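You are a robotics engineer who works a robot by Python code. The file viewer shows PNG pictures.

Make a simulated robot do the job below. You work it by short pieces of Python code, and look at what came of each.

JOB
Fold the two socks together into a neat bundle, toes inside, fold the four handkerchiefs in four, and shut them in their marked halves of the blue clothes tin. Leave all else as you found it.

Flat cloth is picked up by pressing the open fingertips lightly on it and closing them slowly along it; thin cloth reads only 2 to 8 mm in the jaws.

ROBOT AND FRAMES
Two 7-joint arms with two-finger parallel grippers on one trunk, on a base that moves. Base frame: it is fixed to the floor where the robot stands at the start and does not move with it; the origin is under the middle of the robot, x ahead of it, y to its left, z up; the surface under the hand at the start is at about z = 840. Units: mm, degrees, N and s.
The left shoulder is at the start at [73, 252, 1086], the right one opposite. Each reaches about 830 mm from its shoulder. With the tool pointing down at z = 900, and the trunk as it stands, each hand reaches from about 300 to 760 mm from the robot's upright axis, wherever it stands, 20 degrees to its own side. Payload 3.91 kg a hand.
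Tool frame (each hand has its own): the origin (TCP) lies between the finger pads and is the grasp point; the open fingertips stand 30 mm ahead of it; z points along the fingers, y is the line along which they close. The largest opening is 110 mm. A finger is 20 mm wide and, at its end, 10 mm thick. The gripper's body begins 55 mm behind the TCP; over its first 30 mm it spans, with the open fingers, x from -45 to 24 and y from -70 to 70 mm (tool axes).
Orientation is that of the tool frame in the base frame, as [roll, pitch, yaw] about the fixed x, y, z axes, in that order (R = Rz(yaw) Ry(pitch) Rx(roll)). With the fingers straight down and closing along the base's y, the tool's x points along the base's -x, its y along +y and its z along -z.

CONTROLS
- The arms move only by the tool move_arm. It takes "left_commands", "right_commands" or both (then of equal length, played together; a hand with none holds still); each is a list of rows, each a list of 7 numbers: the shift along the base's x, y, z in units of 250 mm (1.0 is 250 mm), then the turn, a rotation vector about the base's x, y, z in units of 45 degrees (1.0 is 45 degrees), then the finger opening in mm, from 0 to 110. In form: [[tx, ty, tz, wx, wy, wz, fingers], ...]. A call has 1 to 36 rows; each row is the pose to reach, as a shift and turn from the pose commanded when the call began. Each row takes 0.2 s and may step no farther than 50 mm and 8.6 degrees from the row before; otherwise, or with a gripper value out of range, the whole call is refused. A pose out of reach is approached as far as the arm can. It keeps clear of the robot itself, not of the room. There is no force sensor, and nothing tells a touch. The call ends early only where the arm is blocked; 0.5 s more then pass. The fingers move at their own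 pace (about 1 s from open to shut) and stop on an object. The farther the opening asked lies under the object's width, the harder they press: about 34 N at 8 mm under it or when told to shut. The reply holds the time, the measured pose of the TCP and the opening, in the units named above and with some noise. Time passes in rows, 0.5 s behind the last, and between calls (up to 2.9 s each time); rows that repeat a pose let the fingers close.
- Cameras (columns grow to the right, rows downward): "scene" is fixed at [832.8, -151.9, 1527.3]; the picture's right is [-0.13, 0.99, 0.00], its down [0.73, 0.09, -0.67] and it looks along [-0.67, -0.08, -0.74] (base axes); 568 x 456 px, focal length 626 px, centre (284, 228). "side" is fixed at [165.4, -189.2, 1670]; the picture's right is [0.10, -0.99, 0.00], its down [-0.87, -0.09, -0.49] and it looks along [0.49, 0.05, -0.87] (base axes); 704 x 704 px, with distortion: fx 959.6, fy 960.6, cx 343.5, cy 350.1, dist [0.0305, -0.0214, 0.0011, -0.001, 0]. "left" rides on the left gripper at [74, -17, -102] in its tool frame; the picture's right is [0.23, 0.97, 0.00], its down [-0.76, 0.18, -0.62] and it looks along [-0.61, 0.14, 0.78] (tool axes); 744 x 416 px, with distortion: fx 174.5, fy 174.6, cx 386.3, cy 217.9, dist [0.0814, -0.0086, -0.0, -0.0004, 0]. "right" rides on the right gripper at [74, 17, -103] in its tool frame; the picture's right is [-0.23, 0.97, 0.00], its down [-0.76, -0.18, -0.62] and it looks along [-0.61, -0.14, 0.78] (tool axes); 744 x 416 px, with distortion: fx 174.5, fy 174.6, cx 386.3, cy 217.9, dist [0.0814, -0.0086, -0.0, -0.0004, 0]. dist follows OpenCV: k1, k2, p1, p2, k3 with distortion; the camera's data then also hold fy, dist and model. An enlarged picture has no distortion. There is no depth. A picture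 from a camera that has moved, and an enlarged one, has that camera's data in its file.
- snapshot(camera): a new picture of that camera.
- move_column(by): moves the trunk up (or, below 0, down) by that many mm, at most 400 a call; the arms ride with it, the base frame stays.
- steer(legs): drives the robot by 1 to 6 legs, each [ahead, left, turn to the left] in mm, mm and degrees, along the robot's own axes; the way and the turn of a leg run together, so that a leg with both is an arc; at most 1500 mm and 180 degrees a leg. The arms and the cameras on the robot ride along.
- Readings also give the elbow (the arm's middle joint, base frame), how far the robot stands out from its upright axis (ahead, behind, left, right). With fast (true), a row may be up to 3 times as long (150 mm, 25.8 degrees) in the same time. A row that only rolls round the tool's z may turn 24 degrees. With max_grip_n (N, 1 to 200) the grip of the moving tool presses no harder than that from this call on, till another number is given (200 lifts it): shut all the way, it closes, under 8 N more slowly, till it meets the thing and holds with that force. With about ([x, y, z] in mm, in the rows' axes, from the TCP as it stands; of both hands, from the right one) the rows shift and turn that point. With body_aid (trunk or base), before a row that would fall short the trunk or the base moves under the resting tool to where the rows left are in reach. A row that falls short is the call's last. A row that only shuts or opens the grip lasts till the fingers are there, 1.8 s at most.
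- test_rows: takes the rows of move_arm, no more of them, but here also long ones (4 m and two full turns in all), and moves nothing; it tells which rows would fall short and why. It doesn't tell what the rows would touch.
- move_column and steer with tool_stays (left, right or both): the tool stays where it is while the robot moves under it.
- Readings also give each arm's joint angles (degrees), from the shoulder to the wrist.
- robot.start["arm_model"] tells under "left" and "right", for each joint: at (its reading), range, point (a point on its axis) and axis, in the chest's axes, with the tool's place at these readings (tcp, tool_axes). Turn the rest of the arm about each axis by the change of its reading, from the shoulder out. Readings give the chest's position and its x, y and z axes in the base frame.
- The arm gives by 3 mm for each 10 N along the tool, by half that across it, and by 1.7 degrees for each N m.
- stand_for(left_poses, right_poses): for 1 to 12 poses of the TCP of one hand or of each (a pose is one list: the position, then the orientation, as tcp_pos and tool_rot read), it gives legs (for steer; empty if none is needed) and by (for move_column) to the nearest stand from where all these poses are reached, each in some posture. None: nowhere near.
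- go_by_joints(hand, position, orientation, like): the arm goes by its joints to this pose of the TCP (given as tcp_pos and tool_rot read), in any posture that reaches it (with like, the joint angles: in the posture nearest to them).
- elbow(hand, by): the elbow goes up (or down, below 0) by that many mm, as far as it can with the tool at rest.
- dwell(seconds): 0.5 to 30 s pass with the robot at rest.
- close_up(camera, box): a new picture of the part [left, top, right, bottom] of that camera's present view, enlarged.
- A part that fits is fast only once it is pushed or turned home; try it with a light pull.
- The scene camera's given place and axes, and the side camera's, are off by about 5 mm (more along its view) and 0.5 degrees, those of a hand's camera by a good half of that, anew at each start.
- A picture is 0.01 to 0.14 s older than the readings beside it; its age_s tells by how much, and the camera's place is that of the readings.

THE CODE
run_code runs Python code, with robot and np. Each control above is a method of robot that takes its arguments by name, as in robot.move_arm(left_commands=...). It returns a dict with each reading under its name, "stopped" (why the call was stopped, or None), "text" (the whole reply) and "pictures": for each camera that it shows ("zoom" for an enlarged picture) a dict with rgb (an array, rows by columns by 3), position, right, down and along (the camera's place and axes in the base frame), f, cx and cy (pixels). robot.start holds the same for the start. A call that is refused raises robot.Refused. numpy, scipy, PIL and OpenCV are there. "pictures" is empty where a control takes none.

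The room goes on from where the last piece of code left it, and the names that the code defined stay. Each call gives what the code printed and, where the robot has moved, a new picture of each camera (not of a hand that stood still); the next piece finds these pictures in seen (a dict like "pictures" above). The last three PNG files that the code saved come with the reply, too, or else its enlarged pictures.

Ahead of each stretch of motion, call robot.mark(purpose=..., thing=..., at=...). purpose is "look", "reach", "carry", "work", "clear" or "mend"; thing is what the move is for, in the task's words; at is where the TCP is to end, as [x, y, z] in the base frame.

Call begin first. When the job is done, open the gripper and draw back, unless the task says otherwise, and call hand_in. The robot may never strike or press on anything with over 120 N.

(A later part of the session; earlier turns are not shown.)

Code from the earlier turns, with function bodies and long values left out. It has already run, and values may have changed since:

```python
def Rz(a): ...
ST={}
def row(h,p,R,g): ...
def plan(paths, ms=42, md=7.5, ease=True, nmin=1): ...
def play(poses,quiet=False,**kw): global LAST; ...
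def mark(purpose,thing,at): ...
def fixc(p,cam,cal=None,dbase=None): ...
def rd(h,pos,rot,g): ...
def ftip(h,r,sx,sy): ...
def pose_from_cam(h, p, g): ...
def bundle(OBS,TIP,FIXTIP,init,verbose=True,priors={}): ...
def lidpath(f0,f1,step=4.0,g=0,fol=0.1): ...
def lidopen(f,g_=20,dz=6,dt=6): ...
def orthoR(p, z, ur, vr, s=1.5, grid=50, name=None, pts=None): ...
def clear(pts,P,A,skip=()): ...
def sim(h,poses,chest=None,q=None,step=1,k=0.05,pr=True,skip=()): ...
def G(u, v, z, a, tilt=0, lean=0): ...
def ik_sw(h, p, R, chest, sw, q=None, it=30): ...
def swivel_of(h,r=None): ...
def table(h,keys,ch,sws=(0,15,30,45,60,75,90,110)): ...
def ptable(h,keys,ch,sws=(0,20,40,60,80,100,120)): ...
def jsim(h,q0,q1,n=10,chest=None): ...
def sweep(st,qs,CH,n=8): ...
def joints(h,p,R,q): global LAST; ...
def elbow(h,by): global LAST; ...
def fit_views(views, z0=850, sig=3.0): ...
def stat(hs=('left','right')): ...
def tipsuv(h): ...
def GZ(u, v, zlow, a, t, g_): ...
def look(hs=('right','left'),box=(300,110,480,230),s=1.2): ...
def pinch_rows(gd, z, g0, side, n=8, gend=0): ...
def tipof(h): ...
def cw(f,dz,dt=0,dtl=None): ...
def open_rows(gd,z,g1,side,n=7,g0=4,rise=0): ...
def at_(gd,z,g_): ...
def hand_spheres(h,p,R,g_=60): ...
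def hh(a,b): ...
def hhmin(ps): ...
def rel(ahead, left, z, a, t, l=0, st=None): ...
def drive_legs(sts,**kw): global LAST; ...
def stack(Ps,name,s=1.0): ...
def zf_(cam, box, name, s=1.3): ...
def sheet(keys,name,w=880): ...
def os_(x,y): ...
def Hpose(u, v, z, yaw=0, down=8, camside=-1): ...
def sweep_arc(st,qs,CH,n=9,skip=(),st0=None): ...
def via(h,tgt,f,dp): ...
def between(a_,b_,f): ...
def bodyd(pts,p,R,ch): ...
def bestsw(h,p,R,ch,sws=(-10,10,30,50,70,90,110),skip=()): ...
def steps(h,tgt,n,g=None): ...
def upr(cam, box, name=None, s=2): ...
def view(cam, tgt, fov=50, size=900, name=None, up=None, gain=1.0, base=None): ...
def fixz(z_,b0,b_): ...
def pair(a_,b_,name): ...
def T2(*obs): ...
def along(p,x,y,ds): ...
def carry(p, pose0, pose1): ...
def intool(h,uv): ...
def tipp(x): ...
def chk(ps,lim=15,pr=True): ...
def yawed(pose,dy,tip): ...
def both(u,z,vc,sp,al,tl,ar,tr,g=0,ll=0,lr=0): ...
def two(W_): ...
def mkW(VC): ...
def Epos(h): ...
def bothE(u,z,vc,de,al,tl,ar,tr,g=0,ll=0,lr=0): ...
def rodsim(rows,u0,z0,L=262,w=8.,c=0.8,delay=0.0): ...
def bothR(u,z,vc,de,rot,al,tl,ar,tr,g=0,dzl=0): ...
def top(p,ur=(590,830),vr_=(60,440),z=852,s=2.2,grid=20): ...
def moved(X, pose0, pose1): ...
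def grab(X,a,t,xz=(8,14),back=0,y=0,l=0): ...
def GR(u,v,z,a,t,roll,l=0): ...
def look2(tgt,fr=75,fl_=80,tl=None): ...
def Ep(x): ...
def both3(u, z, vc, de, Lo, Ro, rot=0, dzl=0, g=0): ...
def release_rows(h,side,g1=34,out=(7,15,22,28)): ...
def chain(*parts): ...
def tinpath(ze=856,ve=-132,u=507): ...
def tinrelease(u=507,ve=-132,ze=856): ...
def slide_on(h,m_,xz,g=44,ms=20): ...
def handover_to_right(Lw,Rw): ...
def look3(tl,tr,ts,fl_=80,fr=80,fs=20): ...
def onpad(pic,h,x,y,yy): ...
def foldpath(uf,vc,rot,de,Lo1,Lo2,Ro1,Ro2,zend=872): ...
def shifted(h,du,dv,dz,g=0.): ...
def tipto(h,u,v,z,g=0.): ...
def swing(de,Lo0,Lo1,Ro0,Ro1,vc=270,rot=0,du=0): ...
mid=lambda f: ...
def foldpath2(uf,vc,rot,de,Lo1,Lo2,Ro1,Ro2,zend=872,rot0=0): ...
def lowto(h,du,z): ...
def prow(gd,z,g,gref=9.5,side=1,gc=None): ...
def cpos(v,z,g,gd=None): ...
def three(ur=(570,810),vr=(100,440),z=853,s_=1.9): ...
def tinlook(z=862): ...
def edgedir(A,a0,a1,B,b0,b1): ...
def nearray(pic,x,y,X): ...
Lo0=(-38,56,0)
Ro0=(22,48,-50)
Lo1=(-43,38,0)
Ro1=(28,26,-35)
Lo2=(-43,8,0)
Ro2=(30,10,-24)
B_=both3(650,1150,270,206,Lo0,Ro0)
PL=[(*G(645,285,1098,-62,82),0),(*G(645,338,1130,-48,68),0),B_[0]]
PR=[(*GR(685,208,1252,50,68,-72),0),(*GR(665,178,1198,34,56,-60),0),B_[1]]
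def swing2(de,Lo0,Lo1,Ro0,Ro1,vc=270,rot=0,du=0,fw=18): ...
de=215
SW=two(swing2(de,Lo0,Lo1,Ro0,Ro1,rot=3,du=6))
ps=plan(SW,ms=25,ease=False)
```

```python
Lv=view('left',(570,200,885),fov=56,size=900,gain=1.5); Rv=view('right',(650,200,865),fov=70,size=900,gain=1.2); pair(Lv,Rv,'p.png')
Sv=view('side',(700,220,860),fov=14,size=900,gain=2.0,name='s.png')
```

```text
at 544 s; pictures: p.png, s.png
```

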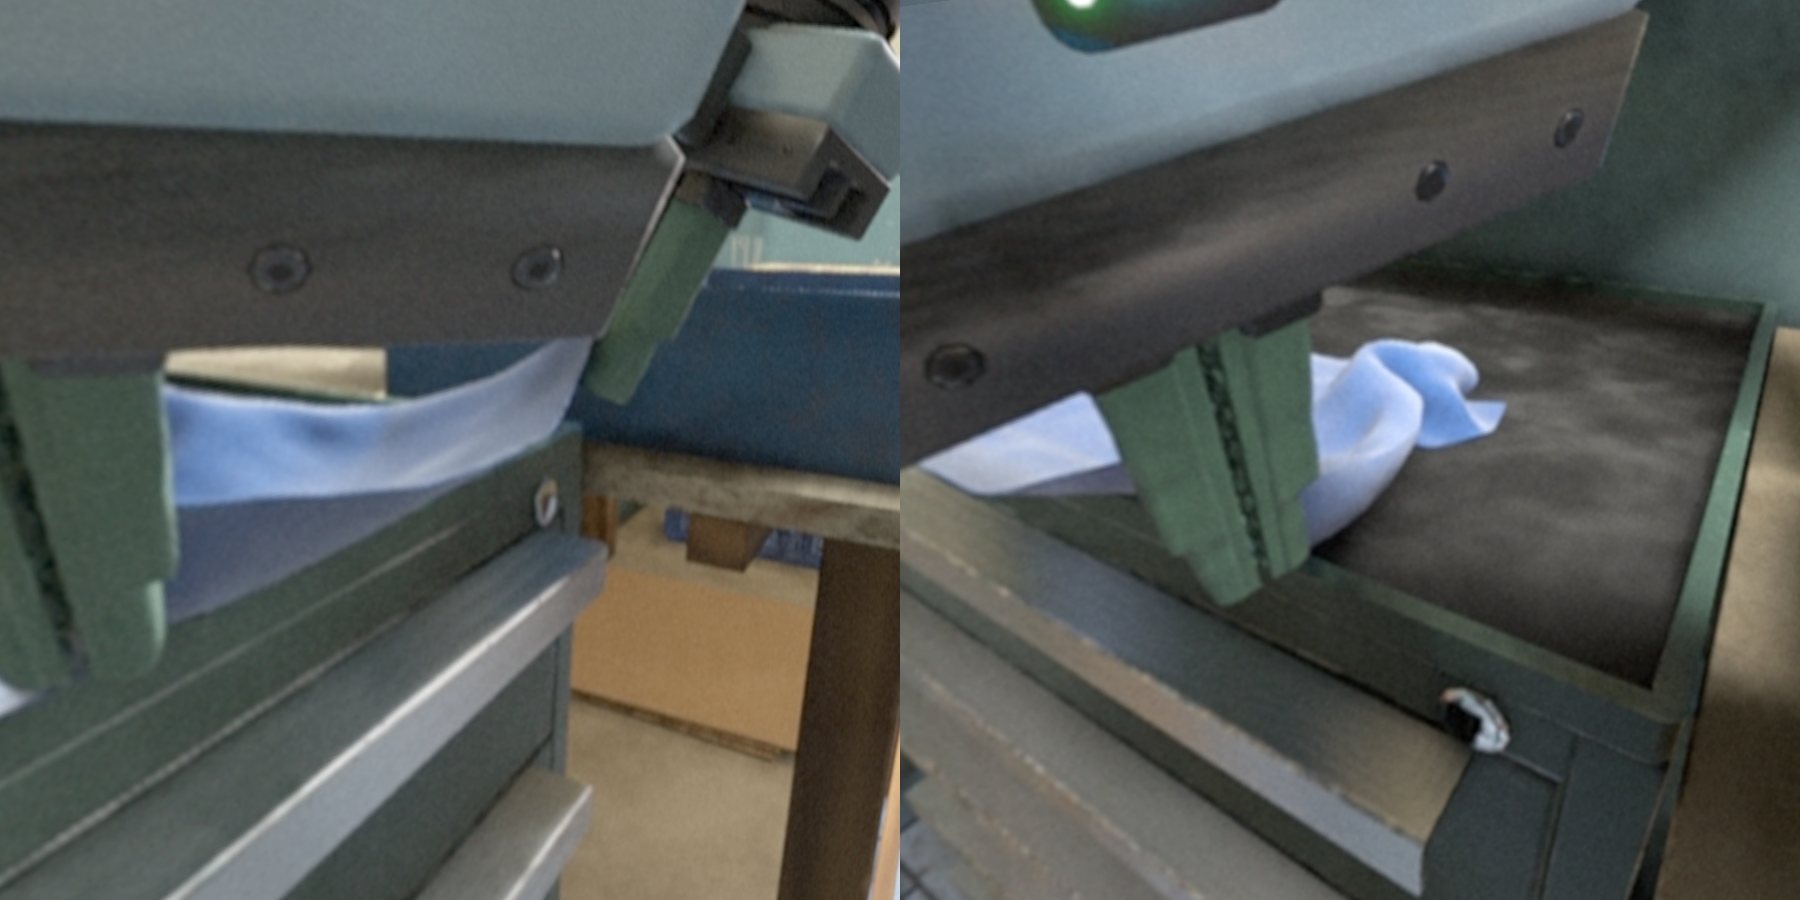

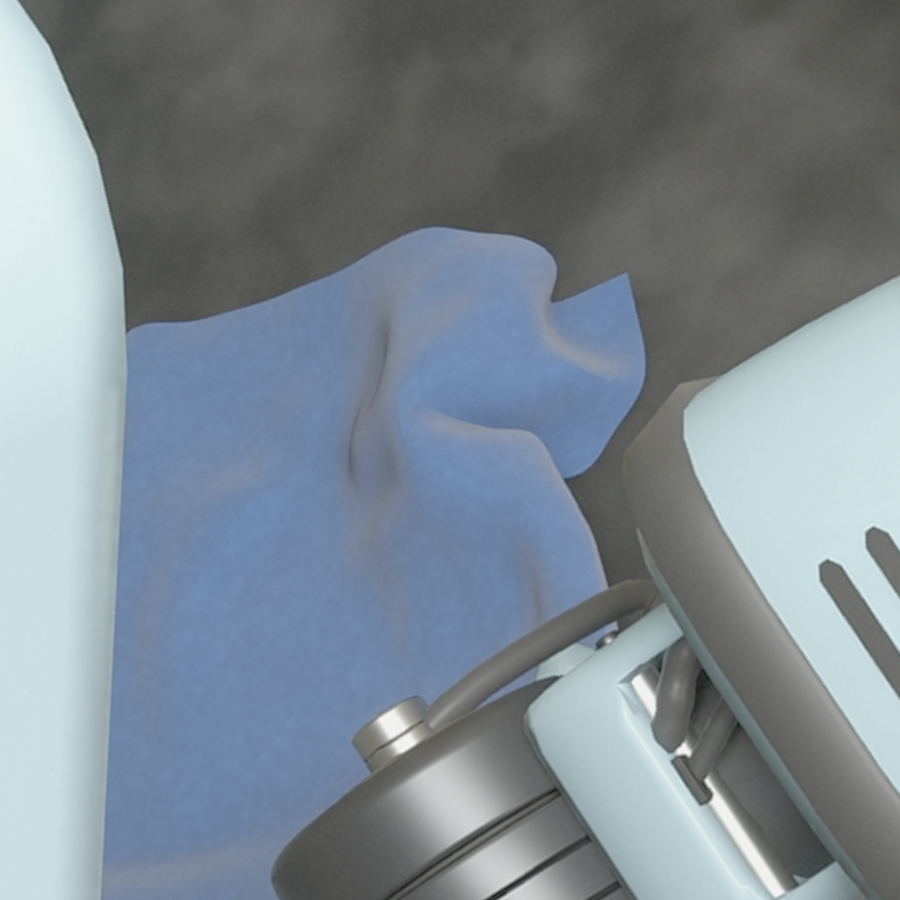

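```python
de=223
def mixo(a_,b_,f_): return tuple(np.array(a_,float)+(np.array(b_)-np.array(a_))*f_)
UP=two([both3(u_,z_,270,de_,mixo(Lo1,Lo0,f_),mixo(Ro1,Ro0,f_),rot_) for u_,z_,f_,de_,rot_ in ((570,945,0.2,218,2),(630,1045,0.6,221,1),(650,1150,1,de,0))])
ps=plan(UP,ms=26)
if chk(ps,lim=12):
    mark('mend','blue handkerchief: lift it to lay it again',UP['right'][-1][0])
    r=play(ps,quiet=True); stat()
    Lv,Rv,Sv=look3((650,220,1110),(650,220,1060),(650,200,1000),fl_=80,fr=100,fs=22)
```

```text
left clear (34, 'rb3', 'fa', 11) margin 11 err 0.0 body 195 q [ 39.  29.  -7. 129.  57. -91.   1.] elb [ 352.  586. 1024.]
right clear (58, 'fan', 'ua', 4) margin 15 err 0.0 body 161 q [112.  32. -97. 129.  52. -77.  37.] elb [ 525. -213. 1329.]
rows 12 hand-hand 156
left tip [ 651.   377.1 1149.4] tip-cmd [ 1.   0.3 -0.6] (35, 'rb3', 'fa') sw 28 g 1.7
right tip [ 649.3  154.3 1149.3] tip-cmd [-0.7  0.1 -0.7] (95, 'fan', 'ua') sw 100 g 1.7
at 548 s; pictures: scene, right, left, side, p.png, s.png
```

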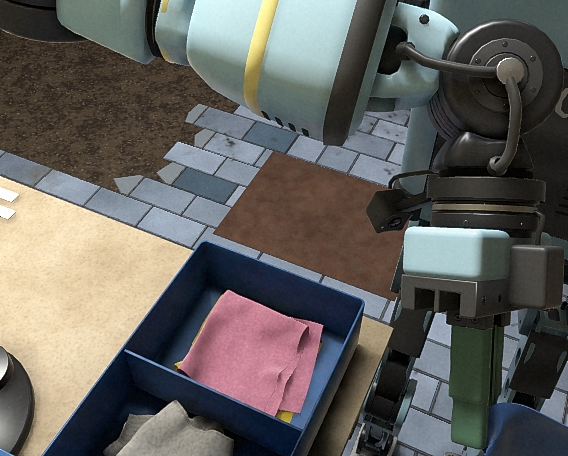

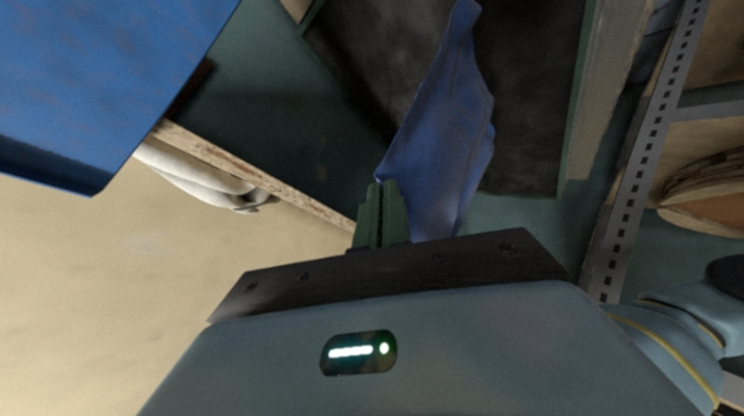

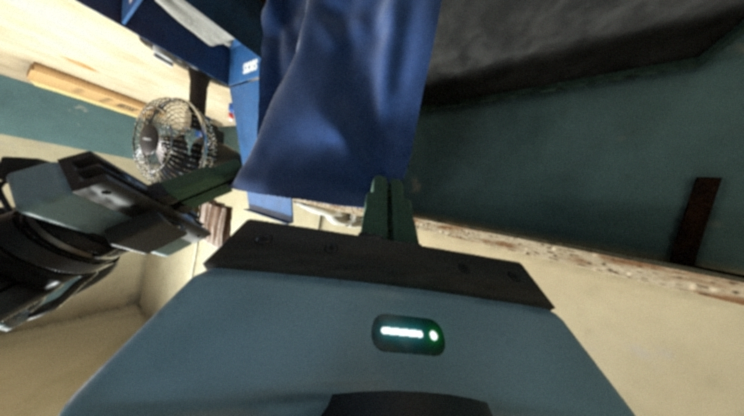

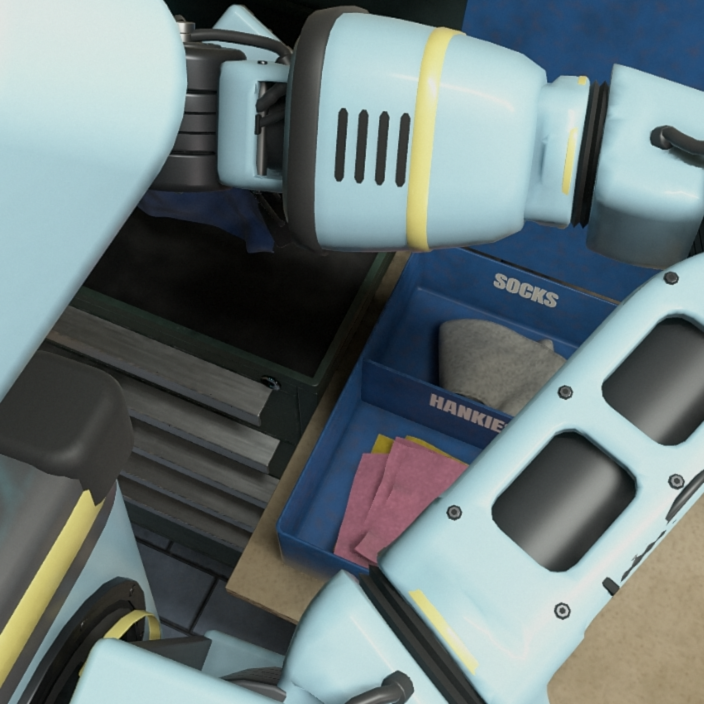

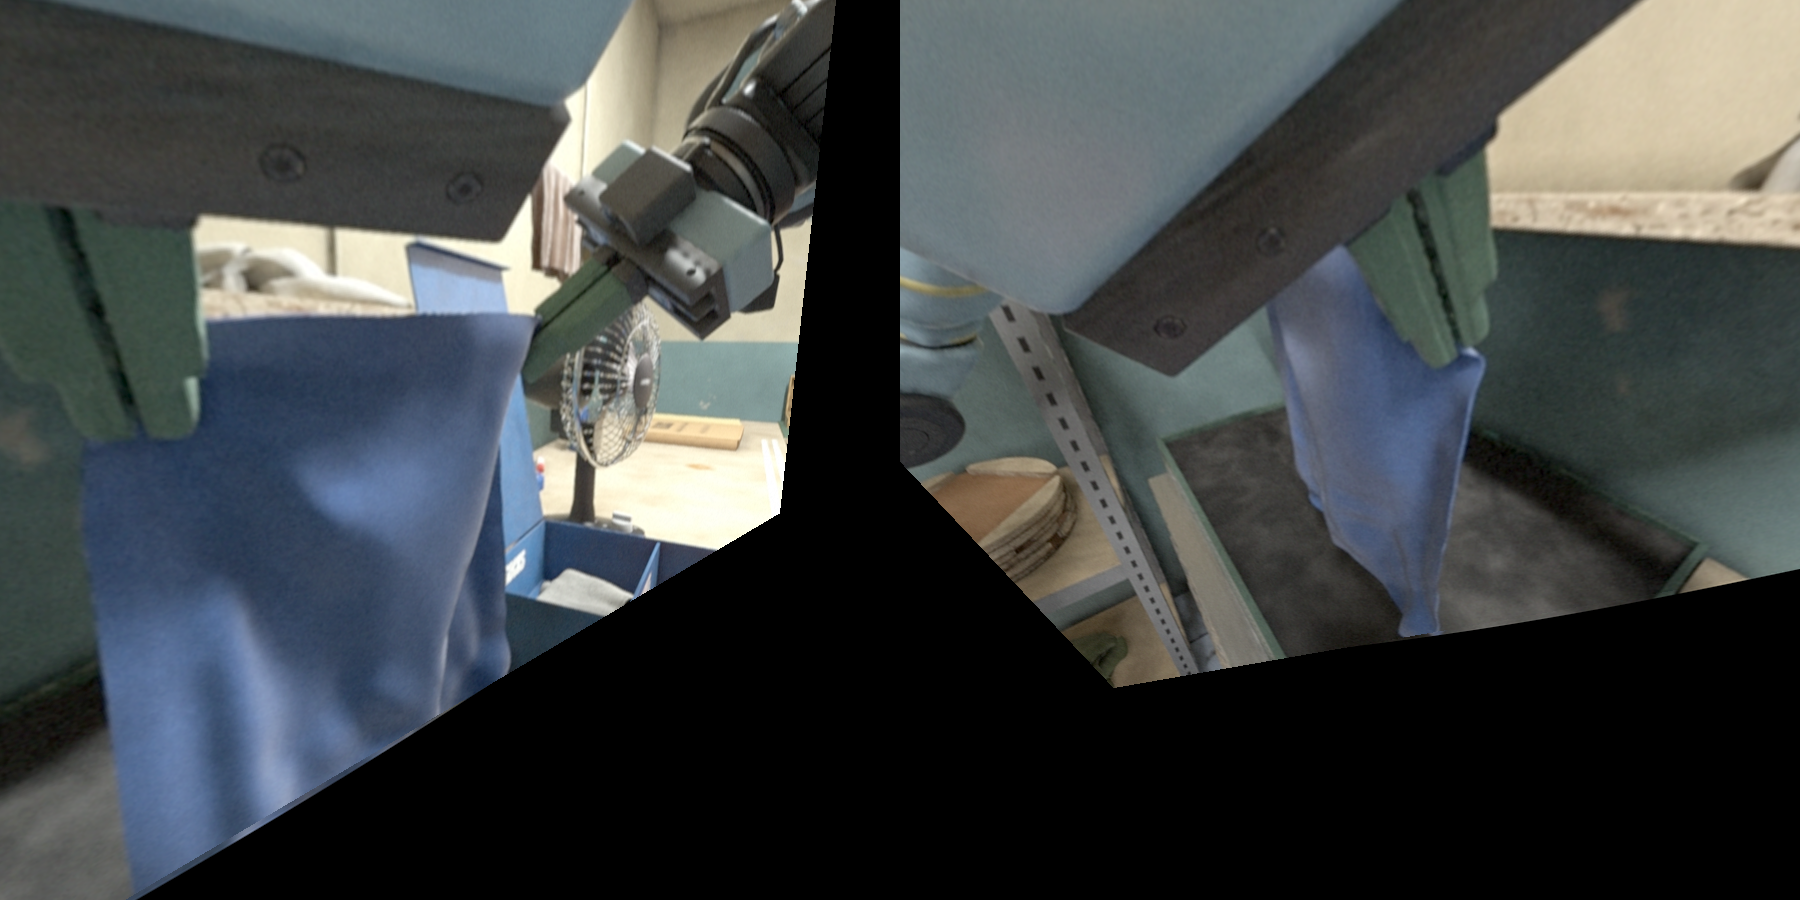

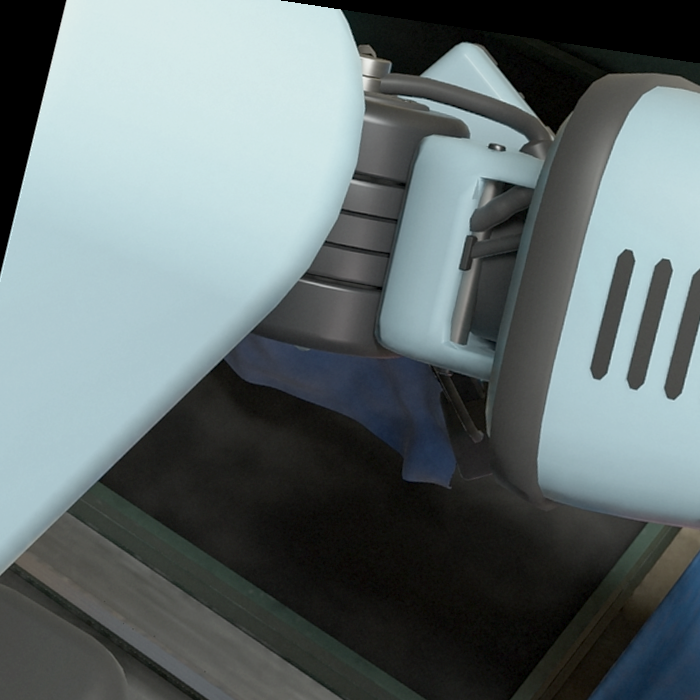

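```python
SW=two(swing2(de,Lo0,Lo1,Ro0,Ro1,rot=3,du=6,fw=8)); ps=plan(SW,ms=25,ease=False)
if chk(ps,lim=12):
    mark('work','blue handkerchief: lay it flat on the mat',SW['right'][-1][0])
    r=play(ps,quiet=True,fast=True); stat(); _=three((500,830),(80,440),852,1.8)
```

```text
left clear (35, 'rb3', 'ua', 0) margin 11 err 0.0 body 196 q [ -0.  35. -13. 133.  41. -74.  -9.] elb [163. 601. 981.]
right clear (44, 'wshelf', 'hand', 5) margin 18 err 0.0 body 158 q [  84.   26. -110.  126.   38.  -73.   50.] elb [ 532. -185. 1178.]
rows 19 hand-hand 163
left tip [531.3 380.2 899.1] tip-cmd [1.1 0.2 1.1] (50, 'rb3', 'ua') sw 41 g 1.7
right tip [541.4 153.2 898.3] tip-cmd [-0.7 -0.3  0.3] (67, 'fan', 'ua') sw 93 g 1.7
at 552 s; pictures: scene, right, left, side, t.png
```

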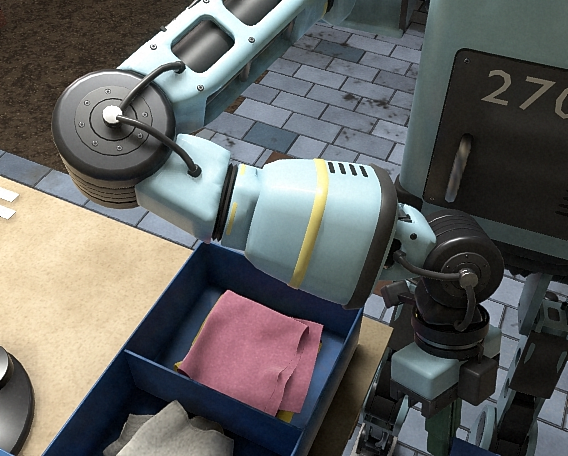

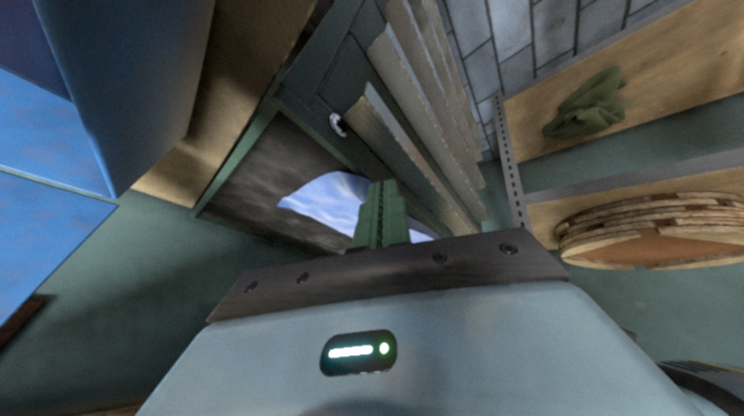

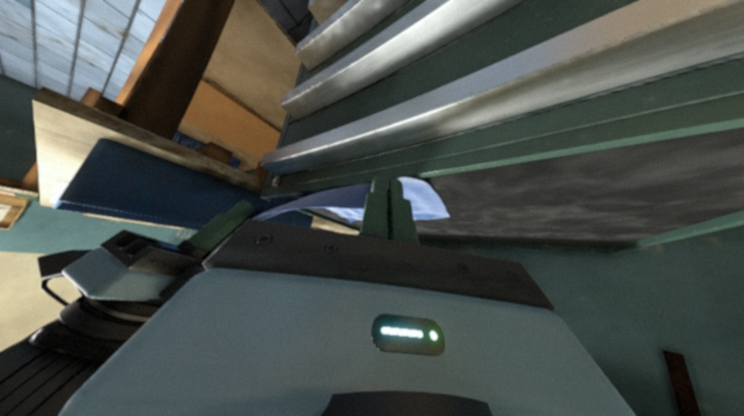

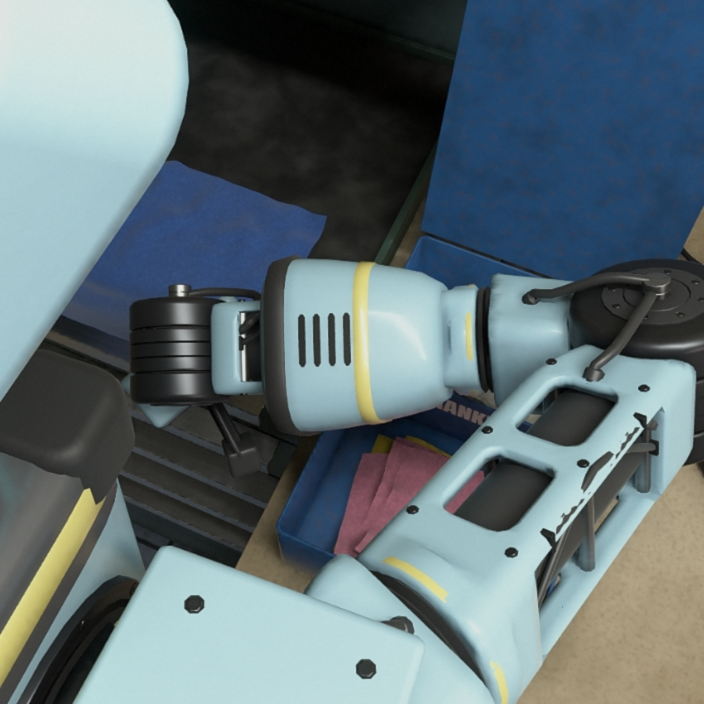

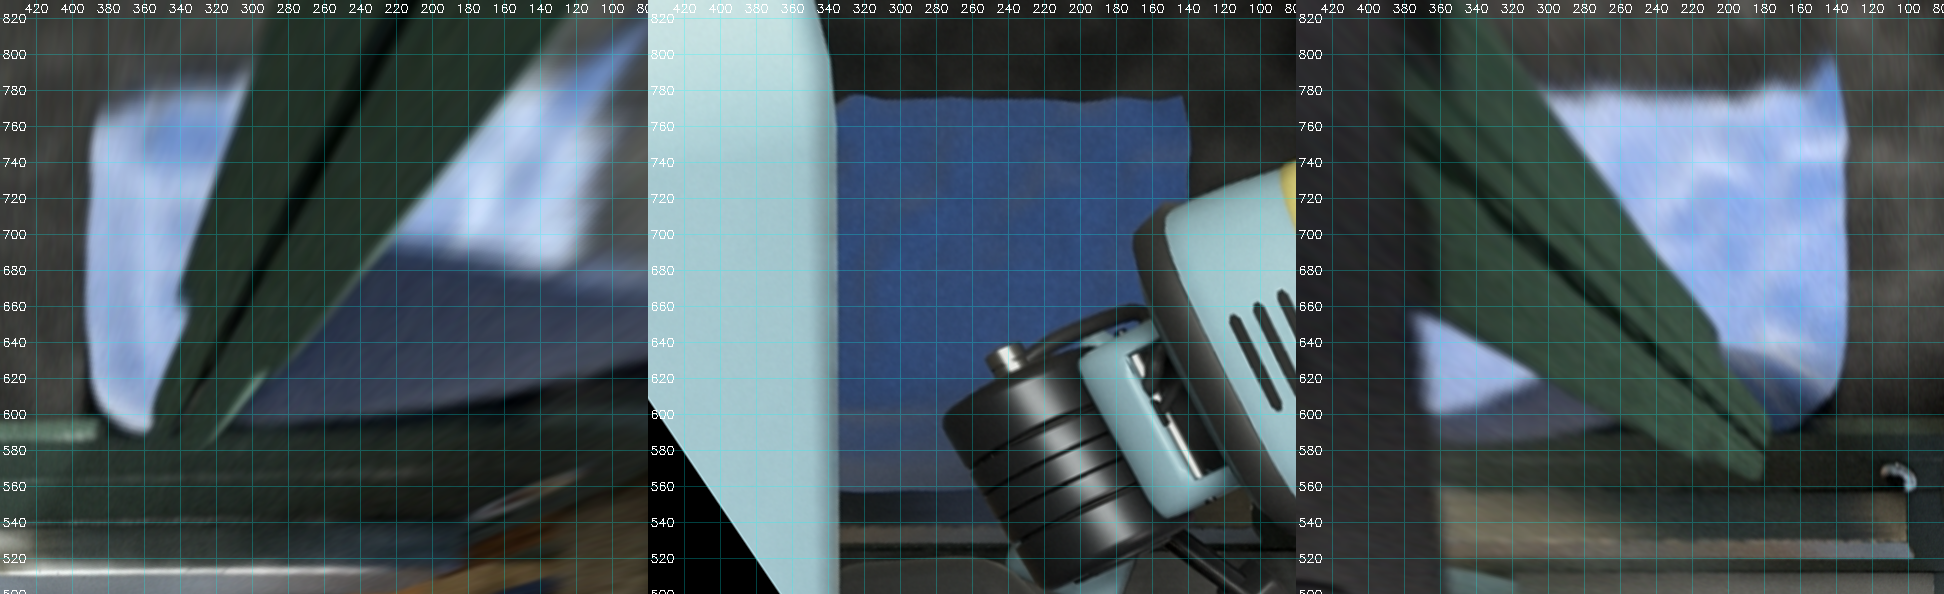

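```python
FP=two(foldpath2(726,264,1.5,de-1,Lo1,Lo2,Ro1,Ro2,rot0=3)); ps=plan(FP,ms=24)
print(tipp(FP['left'][-1]).round(),tipp(FP['right'][-1]).round())
if chk(ps,lim=10):
    mark('work','blue handkerchief: first fold',FP['right'][-1][0])
    r=play(ps,quiet=True); stat(); _=three((590,830),(100,440),852,1.9)
```

```text
[723. 380. 876.] [729. 146. 872.]
left clear (50, 'rb3', 'ua', 0) margin 11 err 0.0 body 199 q [ 51.  18. -37.  76.  40. -96. -15.] elb [ 419.  518. 1042.]
right clear (41, 'lid3', 'fa', 11) margin 18 err 0.0 body 166 q [  86.   16. -103.   75.   77.  -64.   12.] elb [ 548. -125. 1187.]
rows 12 hand-hand 139
left tip [723.5 380.  876.3] tip-cmd [ 0.5 -0.2  0.3] (68, 'wshelf', 'fa') sw 37 g 1.7
right tip [728.4 146.  872.1] tip-cmd [-0.7 -0.5  0.1] (42, 'lid3', 'fa') sw 96 g 1.7
at 555 s; pictures: scene, right, left, side, t.png
```

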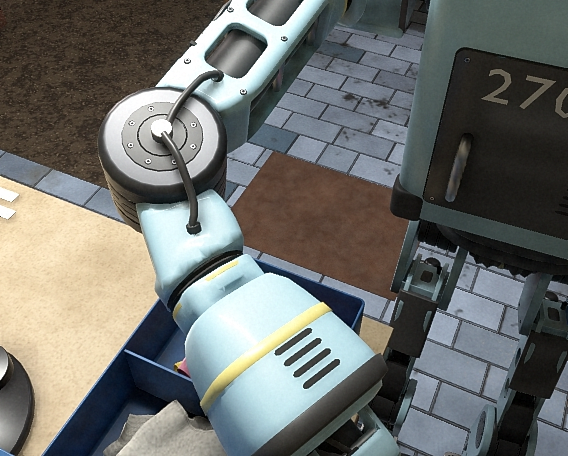

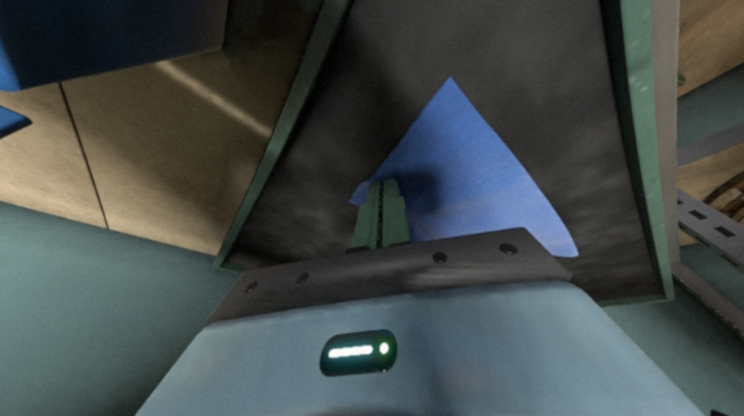

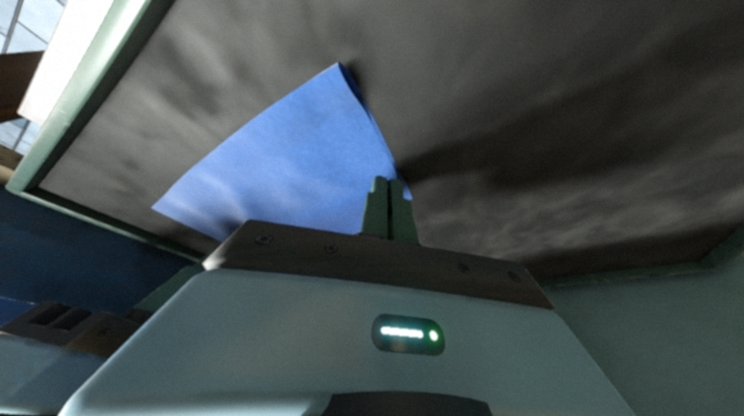

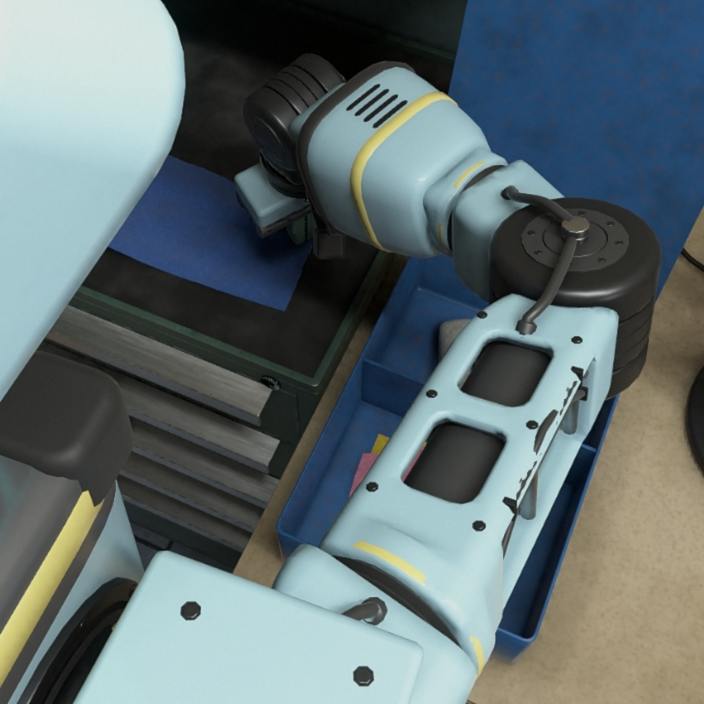

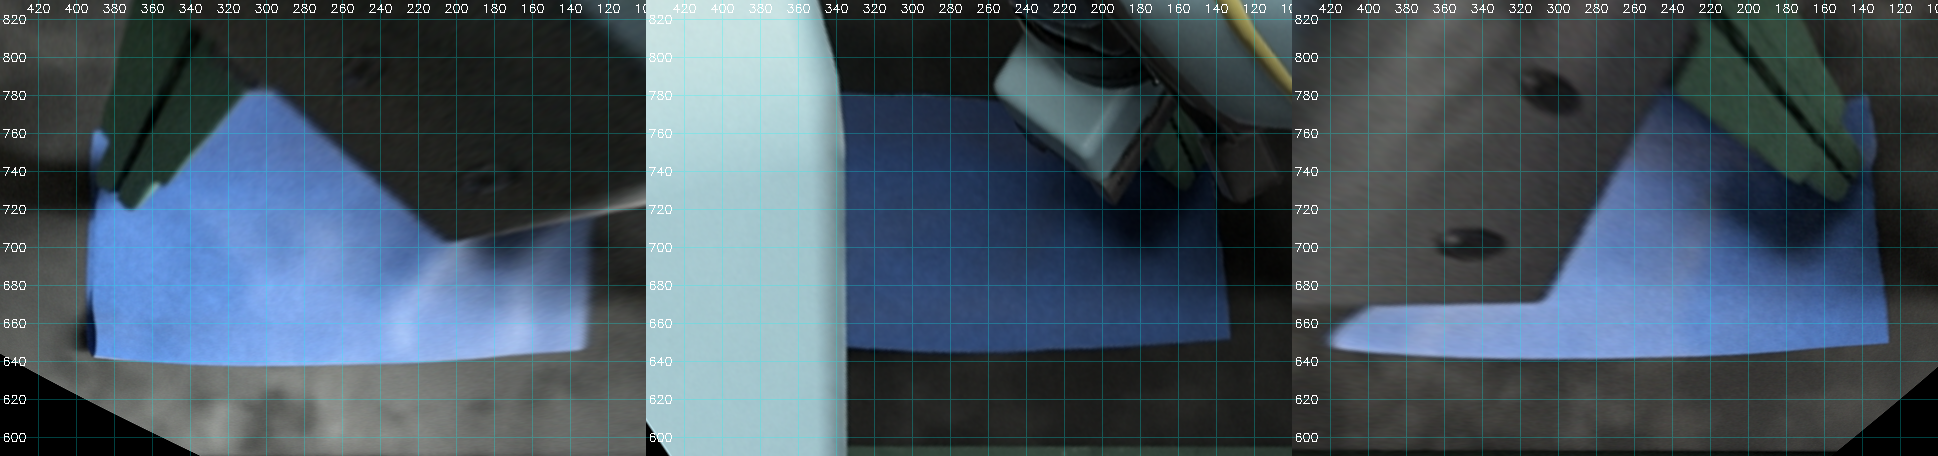

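```python
gm=dict(u=708,v=271,a=1,t=5)
ps=chain(lambda: plan({'left':[lowto('left',5,864)],'right':[lowto('right',6,860)]},ms=14,ease=False),
         lambda: {'left':release_rows('left',1,32,(6,13,18,22)),'right':release_rows('right',-1,32,(6,13,18,22))},
         lambda: plan({'left':[(*GR(750,428,925,-42,14,0),36),(*GR(760,448,955,-40,22,0),40),(*GR(765,458,965,-38,26,0),44)],
                       'right':[(*GR(725,158,915,22,7,-16),44),(*G(712,232,912,6,5),50),at_(gm,880,53)]},ms=34))
t_=robot.test_rows(left_commands=[row('left',*x_) for x_ in ps['left']],right_commands=[row('right',*x_) for x_ in ps['right']]); print(t_['text'])
if chk(ps,lim=10) and 'every row' in t_['text']:
    mark('clear','blue handkerchief: let go of the corners',ps['right'][-1][0])
    r=play(ps,quiet=True); stat(); _=three((590,830),(100,440),853,1.9)
```

```text
every row is in reach
left clear (26, 'rb3', 'ua', 14) margin 19 err 0.0 body 225 q [ 51.  26. -23.  82.  48. -90. -22.] elb [ 403.  570. 1058.]
right clear (21, 'lid0', 'hand', 3) margin 14 err 0.0 body 212 q [ 83.  -9. -99.  49.  79. -74.  64.] elb [ 530.   17. 1178.]
rows 15 hand-hand 80
left tip [766.5 458.3 965.6] tip-cmd [1.5 0.3 0.6] (28, 'rb3', 'ua') sw 34 g 44.5
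right tip [707.8 271.4 880.8] tip-cmd [-0.2  0.4 -0. ] (76, 'wshelf', 'fa') sw 91 g 53.0
at 559 s; pictures: scene, right, left, side, t.png
```

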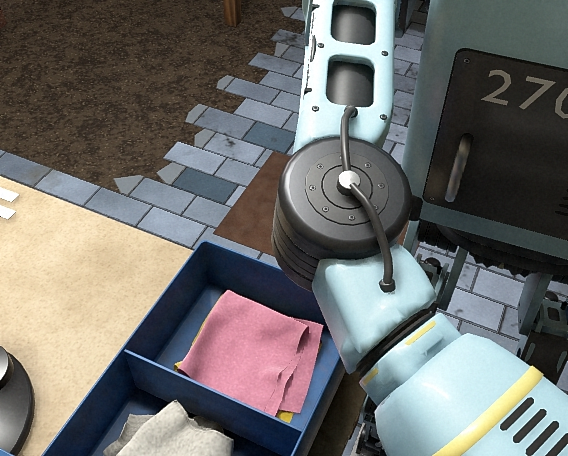

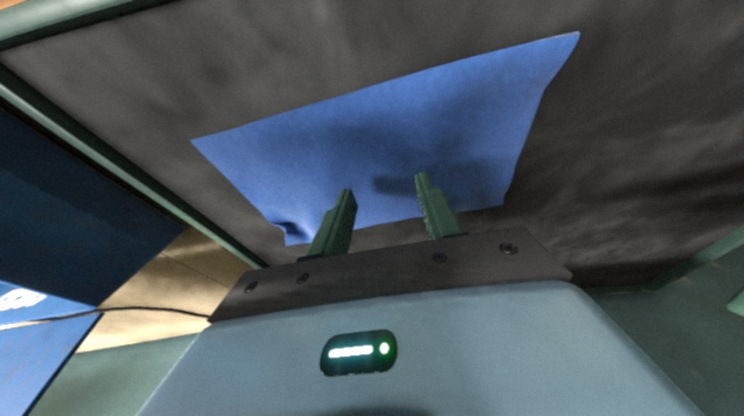

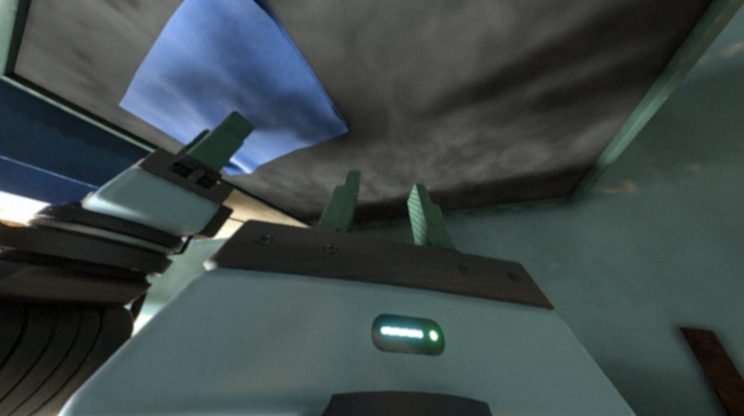

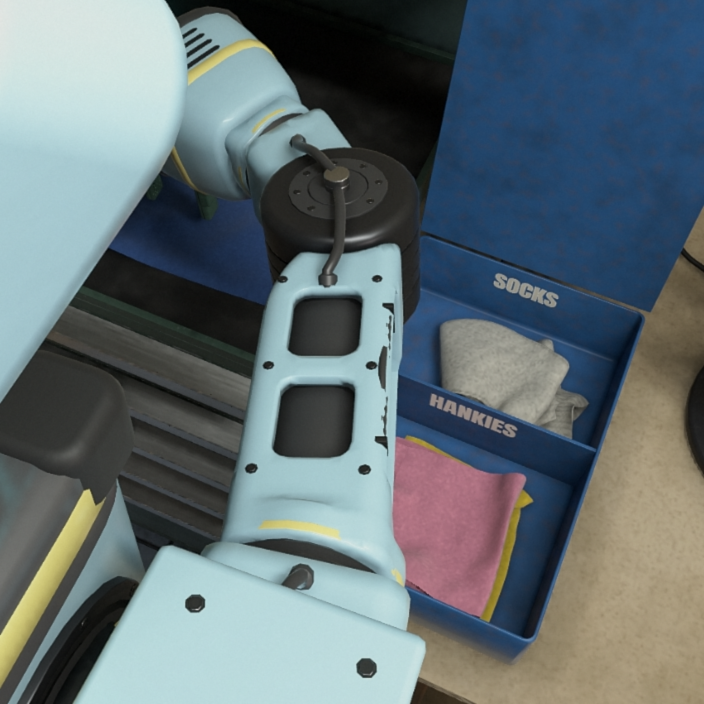

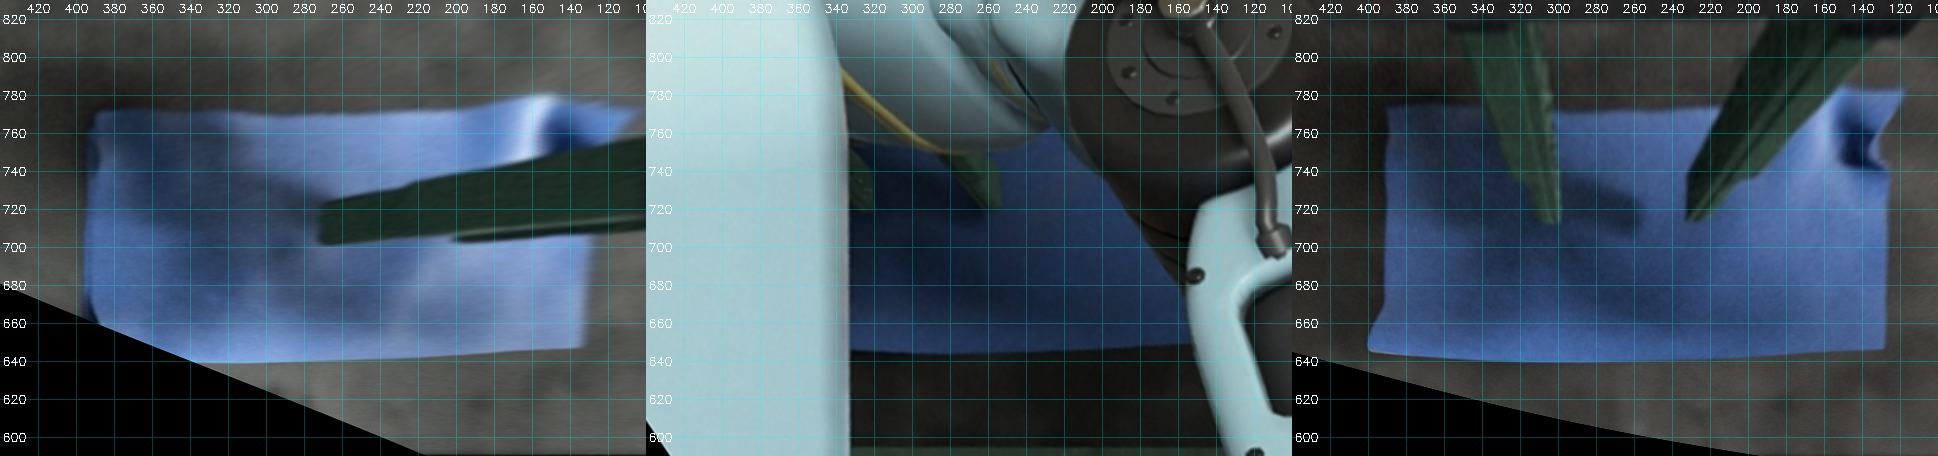

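```python
gm=dict(u=706,v=270,a=1,t=5)
rows=[at_(gm,872,53),at_(gm,861,53),at_(gm,853,53),at_(gm,848.3,53),at_(gm,848.3,53)]+pinch_rows(gm,848.3,53,0,n=7)
t_=robot.test_rows(right_commands=[row('right',*x_) for x_ in rows]); print(t_['text'])
if 'every row' in t_['text']:
    mark('work','blue handkerchief: pinch the crease for the second fold',rows[-1][0])
    r=play({'right':rows},quiet=True,max_grip_n=200); stat()
    Lv,Rv,Sv=look3((708,274,865),(704,270,858),(690,270,860),fl_=50,fr=90,fs=12); _=three((590,830),(100,440),853,1.9)
```

```text
every row is in reach
left tip [765.9 458.  965.4] tip-cmd [0.9 0.  0.4] (29, 'rb3', 'ua') sw 34 g 44.5
right tip [705.6 269.5 852.4] tip-cmd [-0.4 -0.5  3.2] (92, 'wshelf', 'fa') sw 90 g 9.2
at 563 s; pictures: scene, right, side, p.png, s.png, t.png
```

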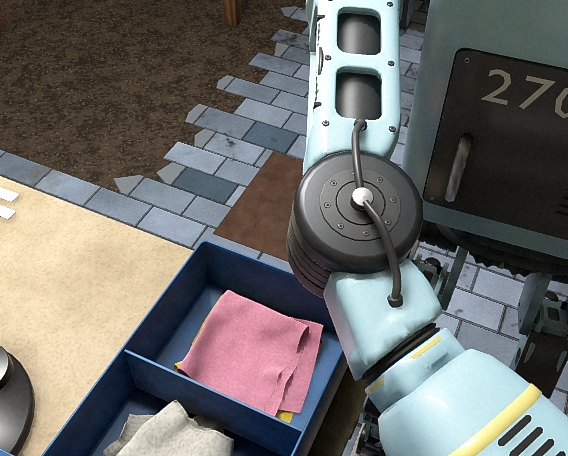

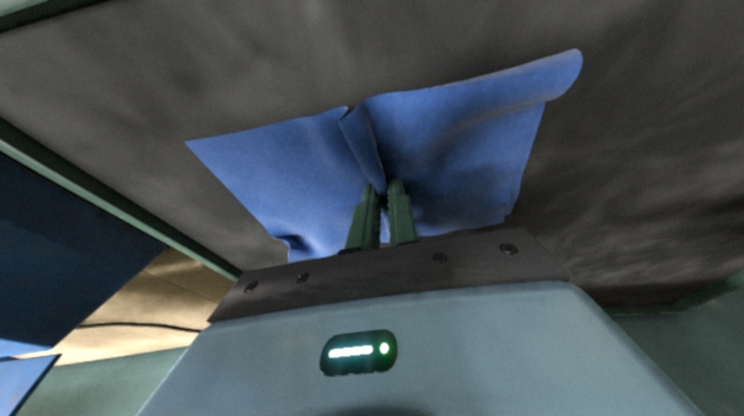

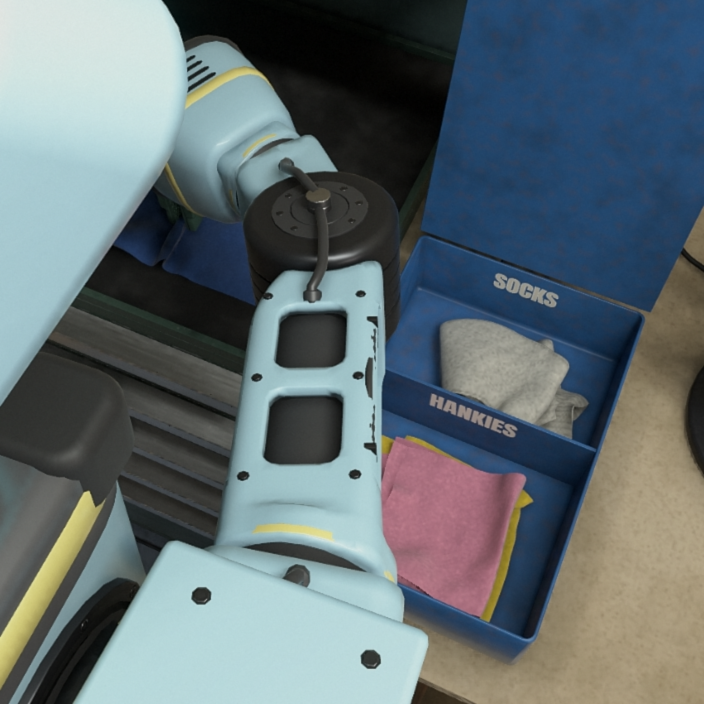

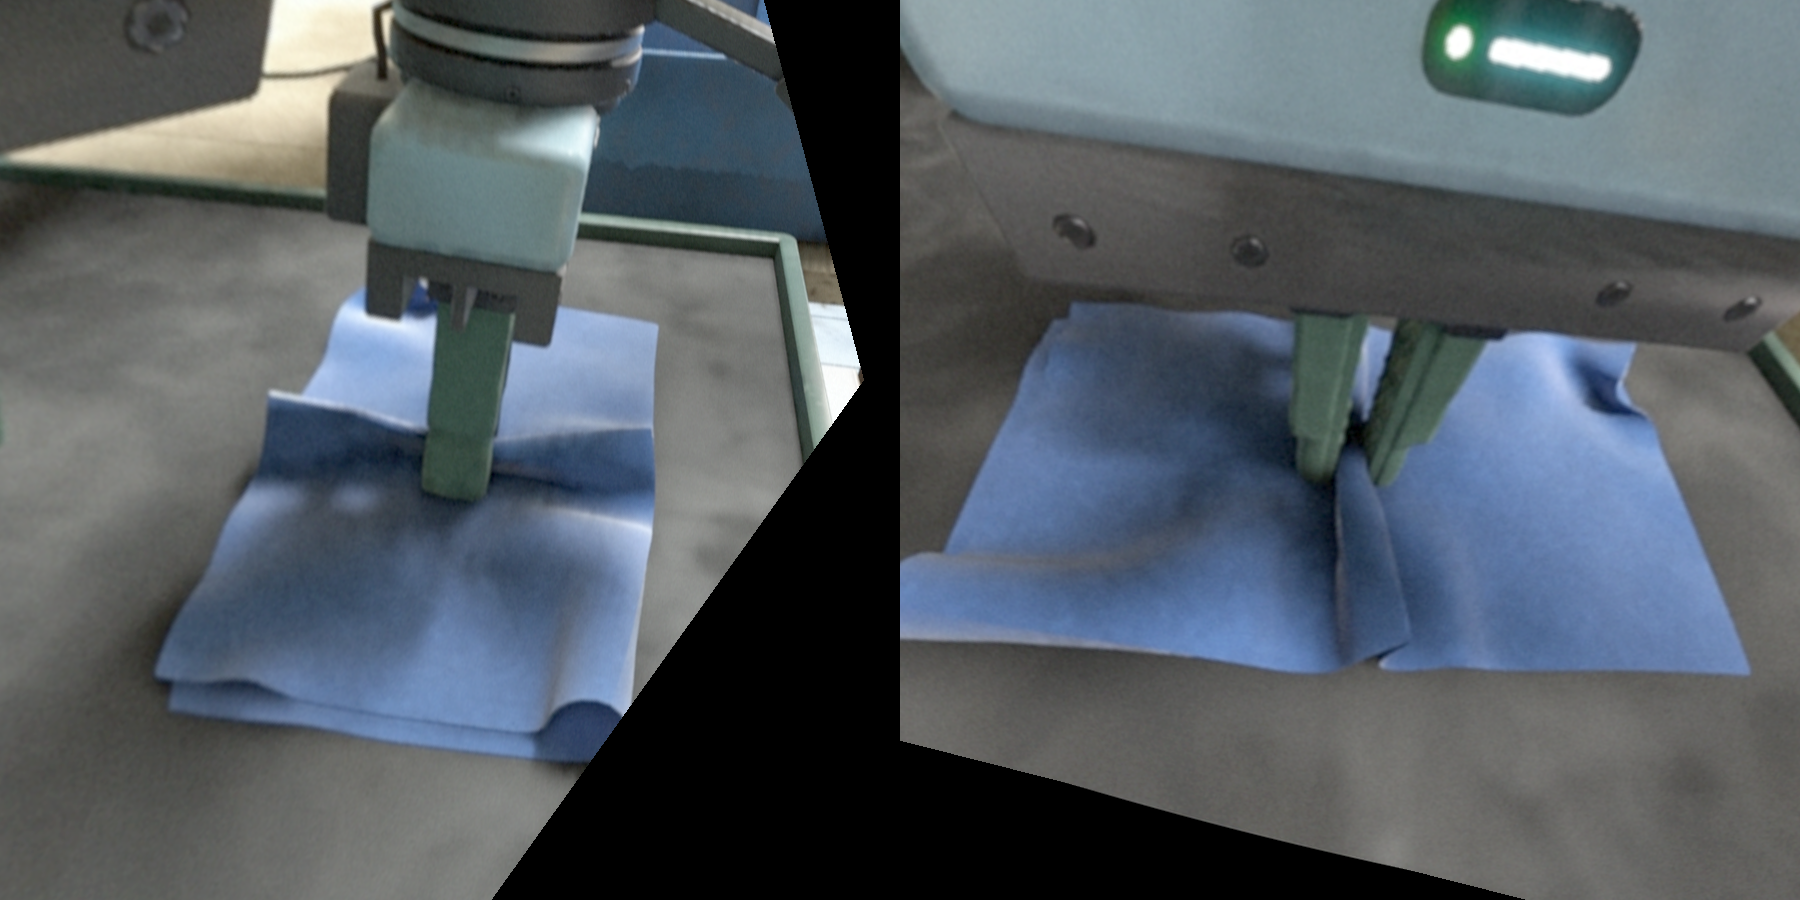

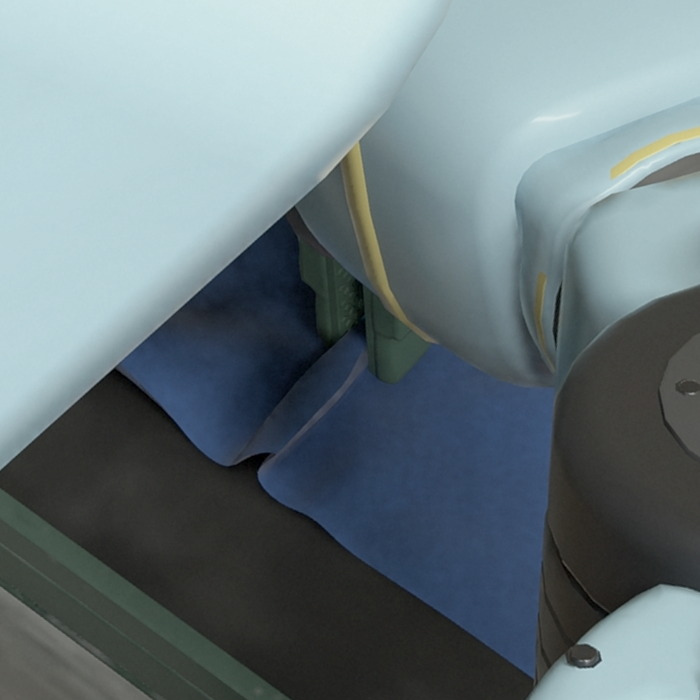

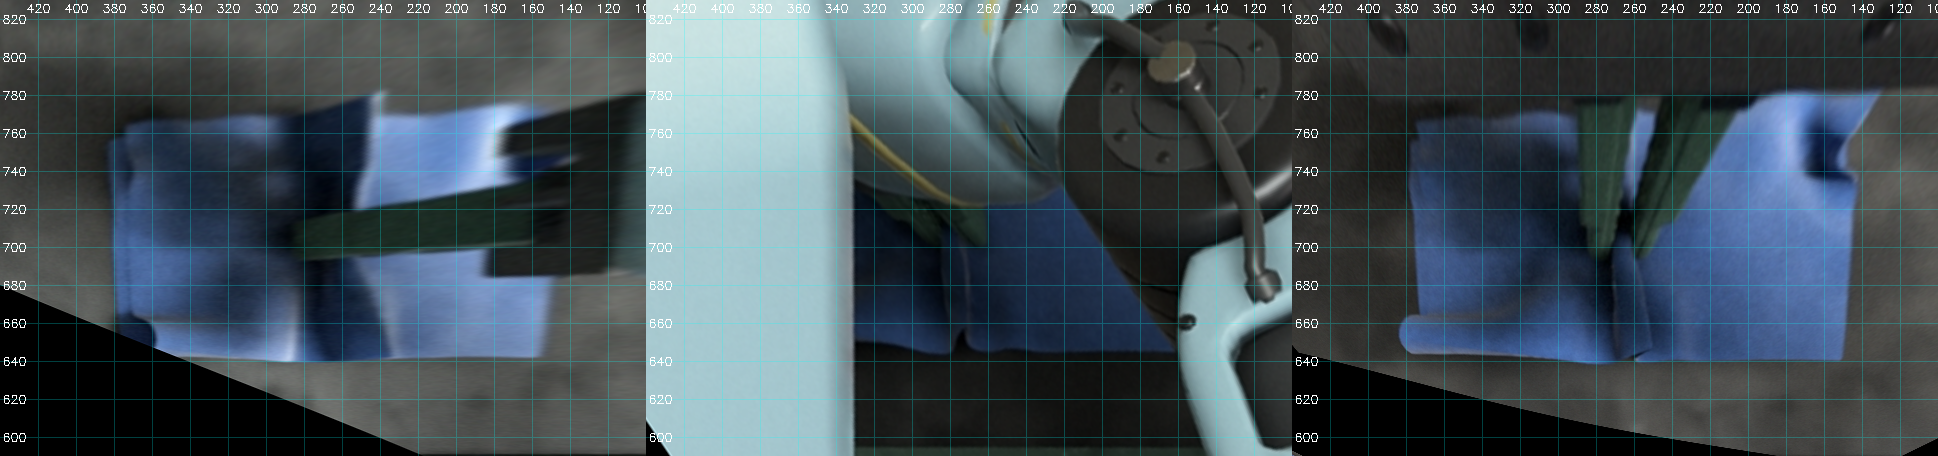

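```python
rows=[at_(gm,851,14),at_(gm,852.5,20),at_(gm,852.5,26)]
mark('mend','blue handkerchief: let the crease stand up',rows[-1][0])
r=play({'right':rows},quiet=True); stat()
Lv,Rv,Sv=look3((708,270,865),(704,270,858),(690,270,860),fl_=36,fr=44,fs=8)
```

```text
left tip [766.3 458.2 965.8] tip-cmd [1.3 0.2 0.8] (29, 'rb3', 'ua') sw 34 g 44.5
right tip [706.  269.4 852.8] tip-cmd [-0.  -0.6 -0.6] (92, 'wshelf', 'fa') sw 90 g 25.7
at 564 s; pictures: scene, right, side, p.png, s.png
```

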